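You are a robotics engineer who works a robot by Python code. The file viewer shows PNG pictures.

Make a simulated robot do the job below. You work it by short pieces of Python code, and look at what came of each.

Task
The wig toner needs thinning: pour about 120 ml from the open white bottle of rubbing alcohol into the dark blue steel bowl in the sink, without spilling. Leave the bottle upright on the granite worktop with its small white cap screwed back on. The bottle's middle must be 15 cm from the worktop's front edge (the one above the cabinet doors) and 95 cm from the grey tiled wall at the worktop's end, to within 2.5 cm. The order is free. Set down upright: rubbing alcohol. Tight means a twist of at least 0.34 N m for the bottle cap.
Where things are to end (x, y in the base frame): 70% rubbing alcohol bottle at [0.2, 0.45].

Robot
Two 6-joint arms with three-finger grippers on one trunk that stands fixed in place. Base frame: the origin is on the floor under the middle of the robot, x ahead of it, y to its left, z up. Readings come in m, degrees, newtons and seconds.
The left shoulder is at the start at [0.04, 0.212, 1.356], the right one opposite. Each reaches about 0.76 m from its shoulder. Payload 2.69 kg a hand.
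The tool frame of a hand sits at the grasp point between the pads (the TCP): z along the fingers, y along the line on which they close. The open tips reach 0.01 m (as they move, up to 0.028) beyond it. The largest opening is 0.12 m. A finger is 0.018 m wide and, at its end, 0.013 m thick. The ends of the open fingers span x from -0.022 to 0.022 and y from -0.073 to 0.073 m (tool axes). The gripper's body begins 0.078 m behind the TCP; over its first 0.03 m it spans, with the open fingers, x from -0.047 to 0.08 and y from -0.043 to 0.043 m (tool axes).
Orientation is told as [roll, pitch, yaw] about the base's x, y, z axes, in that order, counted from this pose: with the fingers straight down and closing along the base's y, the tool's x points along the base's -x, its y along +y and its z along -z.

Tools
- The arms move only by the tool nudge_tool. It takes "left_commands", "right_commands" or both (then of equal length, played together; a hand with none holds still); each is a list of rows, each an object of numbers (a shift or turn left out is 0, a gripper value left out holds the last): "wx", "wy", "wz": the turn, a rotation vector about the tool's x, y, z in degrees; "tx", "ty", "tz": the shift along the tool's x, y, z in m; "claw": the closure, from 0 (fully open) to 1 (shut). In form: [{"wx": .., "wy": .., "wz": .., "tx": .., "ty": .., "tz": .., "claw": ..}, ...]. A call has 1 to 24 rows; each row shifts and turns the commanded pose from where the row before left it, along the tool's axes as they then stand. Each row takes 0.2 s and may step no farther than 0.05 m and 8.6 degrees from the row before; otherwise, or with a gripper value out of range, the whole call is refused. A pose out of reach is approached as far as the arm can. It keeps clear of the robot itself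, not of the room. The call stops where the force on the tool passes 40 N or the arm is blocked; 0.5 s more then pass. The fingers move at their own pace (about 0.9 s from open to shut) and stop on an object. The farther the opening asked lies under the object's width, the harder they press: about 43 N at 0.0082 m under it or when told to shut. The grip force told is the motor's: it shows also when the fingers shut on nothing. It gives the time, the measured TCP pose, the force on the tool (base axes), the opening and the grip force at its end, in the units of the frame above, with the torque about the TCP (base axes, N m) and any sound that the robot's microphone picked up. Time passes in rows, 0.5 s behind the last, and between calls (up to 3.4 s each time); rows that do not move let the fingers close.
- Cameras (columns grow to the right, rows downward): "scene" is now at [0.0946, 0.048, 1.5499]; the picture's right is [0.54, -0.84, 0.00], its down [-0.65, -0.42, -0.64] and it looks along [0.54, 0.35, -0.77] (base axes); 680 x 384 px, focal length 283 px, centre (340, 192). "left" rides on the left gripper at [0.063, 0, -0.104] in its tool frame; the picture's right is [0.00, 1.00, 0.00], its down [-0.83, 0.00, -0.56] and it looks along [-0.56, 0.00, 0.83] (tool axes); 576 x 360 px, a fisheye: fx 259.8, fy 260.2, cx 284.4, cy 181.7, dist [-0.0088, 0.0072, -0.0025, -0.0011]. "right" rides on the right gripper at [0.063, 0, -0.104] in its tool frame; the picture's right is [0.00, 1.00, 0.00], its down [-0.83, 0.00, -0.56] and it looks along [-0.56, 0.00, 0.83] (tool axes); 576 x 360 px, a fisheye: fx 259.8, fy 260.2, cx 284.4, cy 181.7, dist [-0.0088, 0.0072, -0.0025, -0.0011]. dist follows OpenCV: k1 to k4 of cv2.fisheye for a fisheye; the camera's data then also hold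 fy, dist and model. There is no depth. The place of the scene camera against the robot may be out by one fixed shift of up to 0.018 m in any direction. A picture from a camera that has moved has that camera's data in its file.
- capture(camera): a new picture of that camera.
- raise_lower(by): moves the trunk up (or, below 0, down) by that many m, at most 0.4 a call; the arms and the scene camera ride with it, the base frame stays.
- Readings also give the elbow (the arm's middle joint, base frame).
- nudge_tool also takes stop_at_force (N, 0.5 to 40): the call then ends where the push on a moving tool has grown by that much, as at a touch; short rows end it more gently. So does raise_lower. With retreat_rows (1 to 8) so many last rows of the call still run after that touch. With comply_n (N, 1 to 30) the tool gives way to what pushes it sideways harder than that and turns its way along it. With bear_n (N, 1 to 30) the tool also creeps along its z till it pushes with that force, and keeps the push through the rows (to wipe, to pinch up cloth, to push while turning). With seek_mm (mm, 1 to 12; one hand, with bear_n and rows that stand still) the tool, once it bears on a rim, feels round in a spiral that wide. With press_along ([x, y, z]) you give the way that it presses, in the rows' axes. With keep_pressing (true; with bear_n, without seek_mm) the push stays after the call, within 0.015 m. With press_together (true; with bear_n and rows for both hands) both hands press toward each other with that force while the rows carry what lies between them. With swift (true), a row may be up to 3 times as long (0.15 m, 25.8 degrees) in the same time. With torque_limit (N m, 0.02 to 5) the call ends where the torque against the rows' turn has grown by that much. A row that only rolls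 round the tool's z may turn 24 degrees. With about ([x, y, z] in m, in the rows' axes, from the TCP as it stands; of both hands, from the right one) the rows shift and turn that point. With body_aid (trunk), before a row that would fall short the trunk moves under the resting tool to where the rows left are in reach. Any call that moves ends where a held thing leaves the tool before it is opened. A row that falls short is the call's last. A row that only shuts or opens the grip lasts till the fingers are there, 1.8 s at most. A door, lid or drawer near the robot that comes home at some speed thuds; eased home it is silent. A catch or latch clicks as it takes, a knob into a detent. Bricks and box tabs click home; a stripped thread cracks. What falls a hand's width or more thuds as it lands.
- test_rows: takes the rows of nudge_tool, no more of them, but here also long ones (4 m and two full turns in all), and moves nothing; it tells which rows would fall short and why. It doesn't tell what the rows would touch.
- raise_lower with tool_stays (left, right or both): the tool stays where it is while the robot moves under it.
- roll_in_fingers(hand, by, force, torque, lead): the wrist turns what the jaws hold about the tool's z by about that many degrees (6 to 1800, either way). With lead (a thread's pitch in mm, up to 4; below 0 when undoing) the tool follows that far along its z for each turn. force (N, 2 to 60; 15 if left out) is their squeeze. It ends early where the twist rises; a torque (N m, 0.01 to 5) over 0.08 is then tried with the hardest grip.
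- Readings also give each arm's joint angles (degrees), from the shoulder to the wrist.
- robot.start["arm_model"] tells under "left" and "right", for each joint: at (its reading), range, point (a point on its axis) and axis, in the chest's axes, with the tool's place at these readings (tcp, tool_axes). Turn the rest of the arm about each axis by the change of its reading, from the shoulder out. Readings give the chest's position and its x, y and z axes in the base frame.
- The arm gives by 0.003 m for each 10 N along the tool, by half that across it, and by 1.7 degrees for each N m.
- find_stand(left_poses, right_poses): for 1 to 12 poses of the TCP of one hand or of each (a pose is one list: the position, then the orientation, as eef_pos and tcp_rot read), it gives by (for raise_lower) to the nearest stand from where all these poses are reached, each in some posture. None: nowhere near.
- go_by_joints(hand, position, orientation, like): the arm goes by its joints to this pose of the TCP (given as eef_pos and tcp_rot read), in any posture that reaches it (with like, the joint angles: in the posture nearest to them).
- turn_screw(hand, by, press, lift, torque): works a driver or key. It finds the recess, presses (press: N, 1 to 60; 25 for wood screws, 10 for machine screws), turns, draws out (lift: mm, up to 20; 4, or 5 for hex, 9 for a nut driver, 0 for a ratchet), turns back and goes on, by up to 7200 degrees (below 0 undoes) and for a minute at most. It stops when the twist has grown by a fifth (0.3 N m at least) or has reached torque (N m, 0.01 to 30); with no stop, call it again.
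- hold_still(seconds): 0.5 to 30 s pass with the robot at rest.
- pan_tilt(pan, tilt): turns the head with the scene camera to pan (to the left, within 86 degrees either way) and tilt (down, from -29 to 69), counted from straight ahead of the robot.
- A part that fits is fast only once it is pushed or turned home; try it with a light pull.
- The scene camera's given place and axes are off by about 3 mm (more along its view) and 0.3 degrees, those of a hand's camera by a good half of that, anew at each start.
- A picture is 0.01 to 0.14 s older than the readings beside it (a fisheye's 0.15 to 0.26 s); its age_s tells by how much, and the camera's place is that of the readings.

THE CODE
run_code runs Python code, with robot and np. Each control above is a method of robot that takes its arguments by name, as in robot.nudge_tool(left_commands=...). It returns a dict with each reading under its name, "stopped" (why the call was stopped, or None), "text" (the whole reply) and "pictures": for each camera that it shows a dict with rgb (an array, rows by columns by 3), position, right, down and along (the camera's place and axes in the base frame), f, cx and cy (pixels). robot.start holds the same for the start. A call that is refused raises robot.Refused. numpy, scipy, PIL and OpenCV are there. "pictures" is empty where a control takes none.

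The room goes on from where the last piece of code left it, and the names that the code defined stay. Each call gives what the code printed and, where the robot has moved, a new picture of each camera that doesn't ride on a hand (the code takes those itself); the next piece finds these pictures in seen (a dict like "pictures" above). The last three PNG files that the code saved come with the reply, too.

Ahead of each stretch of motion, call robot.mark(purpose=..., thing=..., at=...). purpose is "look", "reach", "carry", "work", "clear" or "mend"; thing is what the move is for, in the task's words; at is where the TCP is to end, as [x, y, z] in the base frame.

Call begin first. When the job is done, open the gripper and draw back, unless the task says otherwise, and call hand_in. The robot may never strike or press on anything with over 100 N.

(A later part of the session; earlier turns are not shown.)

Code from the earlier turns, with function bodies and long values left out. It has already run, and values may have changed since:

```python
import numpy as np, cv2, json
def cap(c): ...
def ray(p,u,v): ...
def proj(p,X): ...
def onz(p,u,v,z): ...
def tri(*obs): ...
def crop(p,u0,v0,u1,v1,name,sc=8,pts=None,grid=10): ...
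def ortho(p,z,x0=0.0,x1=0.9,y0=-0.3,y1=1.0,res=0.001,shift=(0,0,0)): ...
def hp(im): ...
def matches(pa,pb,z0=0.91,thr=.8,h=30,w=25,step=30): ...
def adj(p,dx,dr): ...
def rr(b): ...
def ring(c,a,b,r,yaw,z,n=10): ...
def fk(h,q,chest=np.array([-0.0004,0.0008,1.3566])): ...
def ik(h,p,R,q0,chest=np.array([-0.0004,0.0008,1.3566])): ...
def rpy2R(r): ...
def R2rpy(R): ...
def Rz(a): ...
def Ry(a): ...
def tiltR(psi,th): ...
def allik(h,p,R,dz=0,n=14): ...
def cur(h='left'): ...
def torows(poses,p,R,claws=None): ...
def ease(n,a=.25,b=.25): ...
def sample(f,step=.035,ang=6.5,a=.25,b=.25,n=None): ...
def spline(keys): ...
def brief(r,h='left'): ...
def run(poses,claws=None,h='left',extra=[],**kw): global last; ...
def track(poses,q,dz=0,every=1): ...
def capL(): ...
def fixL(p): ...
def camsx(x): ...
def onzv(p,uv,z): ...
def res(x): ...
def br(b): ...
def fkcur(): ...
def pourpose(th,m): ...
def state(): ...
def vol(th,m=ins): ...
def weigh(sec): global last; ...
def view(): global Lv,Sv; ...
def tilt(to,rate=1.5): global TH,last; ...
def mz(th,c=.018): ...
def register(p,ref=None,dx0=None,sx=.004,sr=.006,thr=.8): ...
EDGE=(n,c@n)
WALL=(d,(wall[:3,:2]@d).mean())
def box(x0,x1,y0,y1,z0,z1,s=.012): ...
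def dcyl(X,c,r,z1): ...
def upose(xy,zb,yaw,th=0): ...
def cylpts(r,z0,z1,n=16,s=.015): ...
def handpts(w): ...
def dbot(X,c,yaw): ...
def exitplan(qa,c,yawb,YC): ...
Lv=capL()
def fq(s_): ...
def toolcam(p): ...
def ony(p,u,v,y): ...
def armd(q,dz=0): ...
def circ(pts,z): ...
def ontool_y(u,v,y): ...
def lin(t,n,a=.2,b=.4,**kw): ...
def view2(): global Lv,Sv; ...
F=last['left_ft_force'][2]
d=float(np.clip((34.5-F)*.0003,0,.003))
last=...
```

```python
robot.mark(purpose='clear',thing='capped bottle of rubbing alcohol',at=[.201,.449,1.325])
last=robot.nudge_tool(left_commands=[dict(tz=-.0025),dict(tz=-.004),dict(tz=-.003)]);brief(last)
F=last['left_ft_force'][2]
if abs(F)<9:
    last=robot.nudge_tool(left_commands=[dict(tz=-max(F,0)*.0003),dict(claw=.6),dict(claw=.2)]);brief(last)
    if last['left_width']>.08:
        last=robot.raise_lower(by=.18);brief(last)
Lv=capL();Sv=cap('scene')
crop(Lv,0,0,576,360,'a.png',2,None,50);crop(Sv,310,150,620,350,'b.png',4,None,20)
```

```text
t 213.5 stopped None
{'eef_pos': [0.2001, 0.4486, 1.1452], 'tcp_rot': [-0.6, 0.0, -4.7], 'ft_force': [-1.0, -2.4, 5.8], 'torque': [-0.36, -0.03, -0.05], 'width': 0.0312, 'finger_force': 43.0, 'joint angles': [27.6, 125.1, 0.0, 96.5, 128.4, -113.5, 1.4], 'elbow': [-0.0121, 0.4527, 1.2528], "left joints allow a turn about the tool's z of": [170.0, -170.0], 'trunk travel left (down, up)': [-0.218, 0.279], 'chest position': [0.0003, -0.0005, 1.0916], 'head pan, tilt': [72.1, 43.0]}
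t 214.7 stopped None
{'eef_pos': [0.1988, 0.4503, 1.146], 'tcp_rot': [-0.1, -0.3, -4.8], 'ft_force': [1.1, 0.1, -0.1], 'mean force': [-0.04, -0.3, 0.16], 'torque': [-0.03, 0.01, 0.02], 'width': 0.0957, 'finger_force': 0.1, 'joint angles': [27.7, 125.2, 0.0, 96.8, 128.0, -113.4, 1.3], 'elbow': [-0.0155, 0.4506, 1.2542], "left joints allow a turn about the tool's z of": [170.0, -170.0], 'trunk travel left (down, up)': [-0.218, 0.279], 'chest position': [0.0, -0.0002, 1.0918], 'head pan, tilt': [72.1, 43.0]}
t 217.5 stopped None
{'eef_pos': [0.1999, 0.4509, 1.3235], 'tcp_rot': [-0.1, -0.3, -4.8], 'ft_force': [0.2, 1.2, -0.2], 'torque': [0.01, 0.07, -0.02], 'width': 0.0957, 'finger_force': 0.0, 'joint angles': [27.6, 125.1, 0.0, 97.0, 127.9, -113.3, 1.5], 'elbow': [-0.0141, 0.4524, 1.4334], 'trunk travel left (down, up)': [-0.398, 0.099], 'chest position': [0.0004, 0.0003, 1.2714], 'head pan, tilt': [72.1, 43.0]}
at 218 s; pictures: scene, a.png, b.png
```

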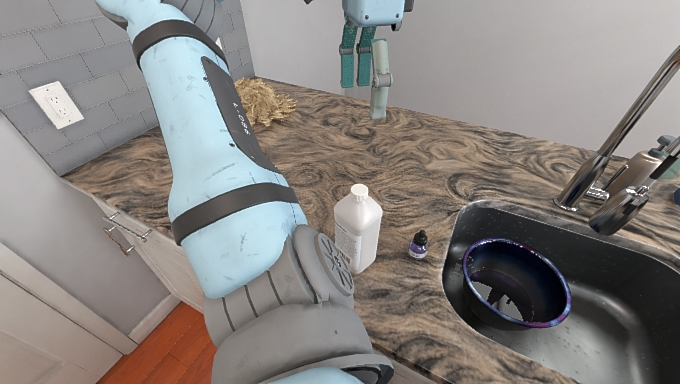

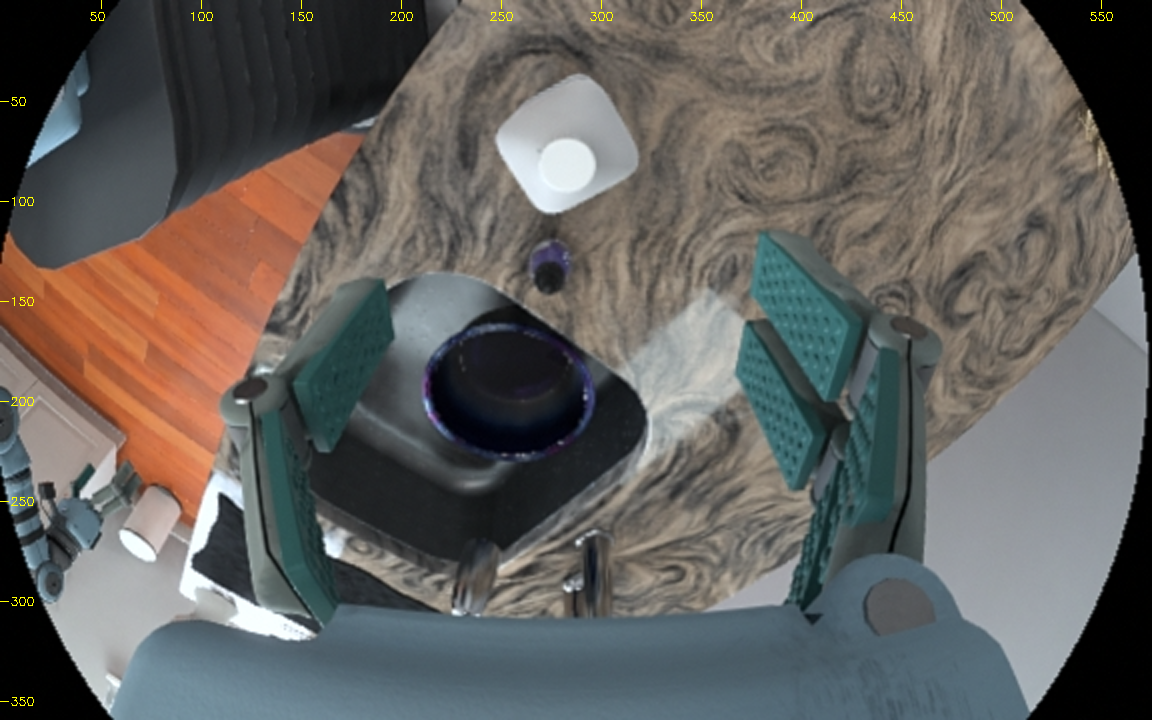

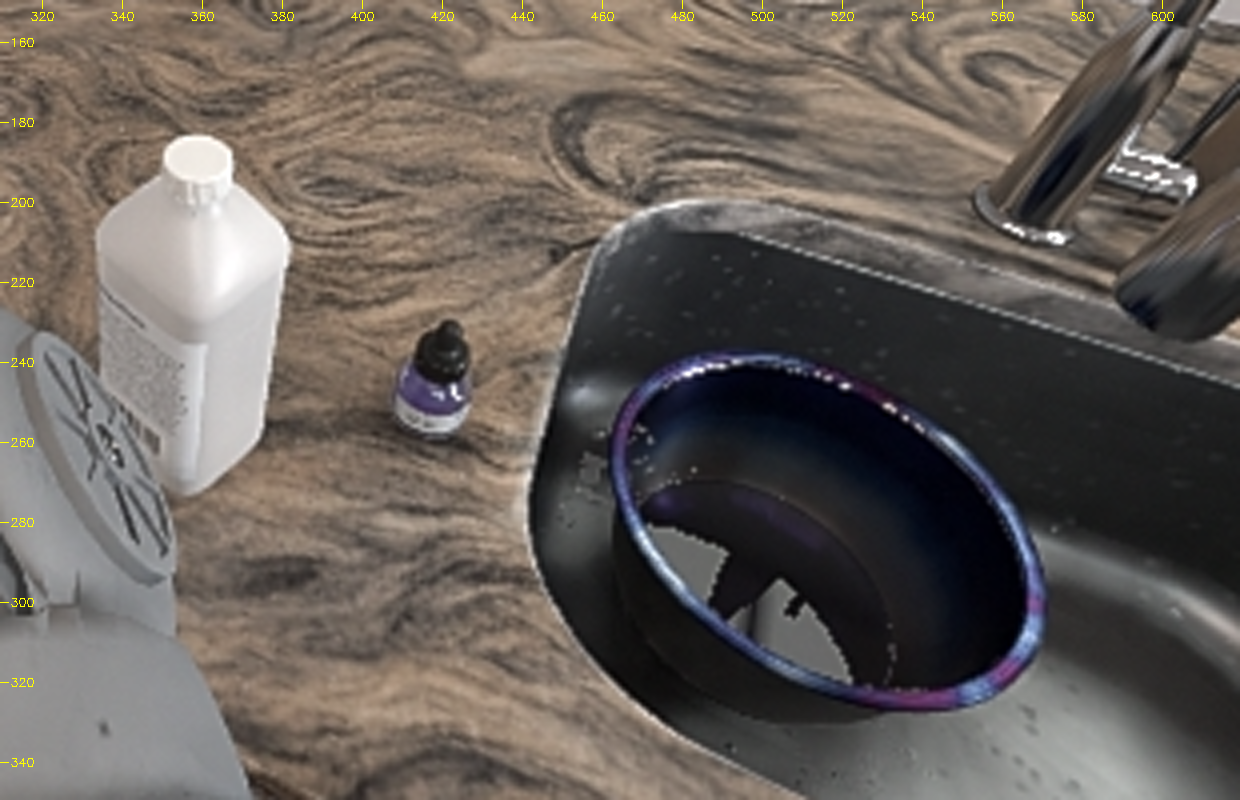

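```python
Sf=register(Sv);X,e=tri((fixL(Lv),283.3,82),(Sf,358.8,188.8));print(X,e)
print('from edge',X[:2]@EDGE[0]-EDGE[1],'from wall',X[:2]@WALL[0]-WALL[1])
print('dropper',tri((fixL(Lv),274,142),(Sf,422,232)))
print('wet patch',onz(Sf,454,263,.71),onz(Sf,460,272,.71))
```

```text
reg 639 [-0.0065  0.0053  0.0088 -0.0077  0.0032  0.0064] 0.4839538041661626
[0.1986 0.4482 1.1411] [0.0002, 0.0002]
from edge 0.15618911051288636 from wall 0.9487149426064516
dropper (array([0.3404, 0.4165, 0.9975]), [0.0026, 0.0026])
wet patch [0.5468 0.4607 0.71  ] [0.5459 0.4273 0.71  ]
at 218 s; pictures: none, as the robot has not moved
```

Request:
hand_in()

```text
Handed in.
```

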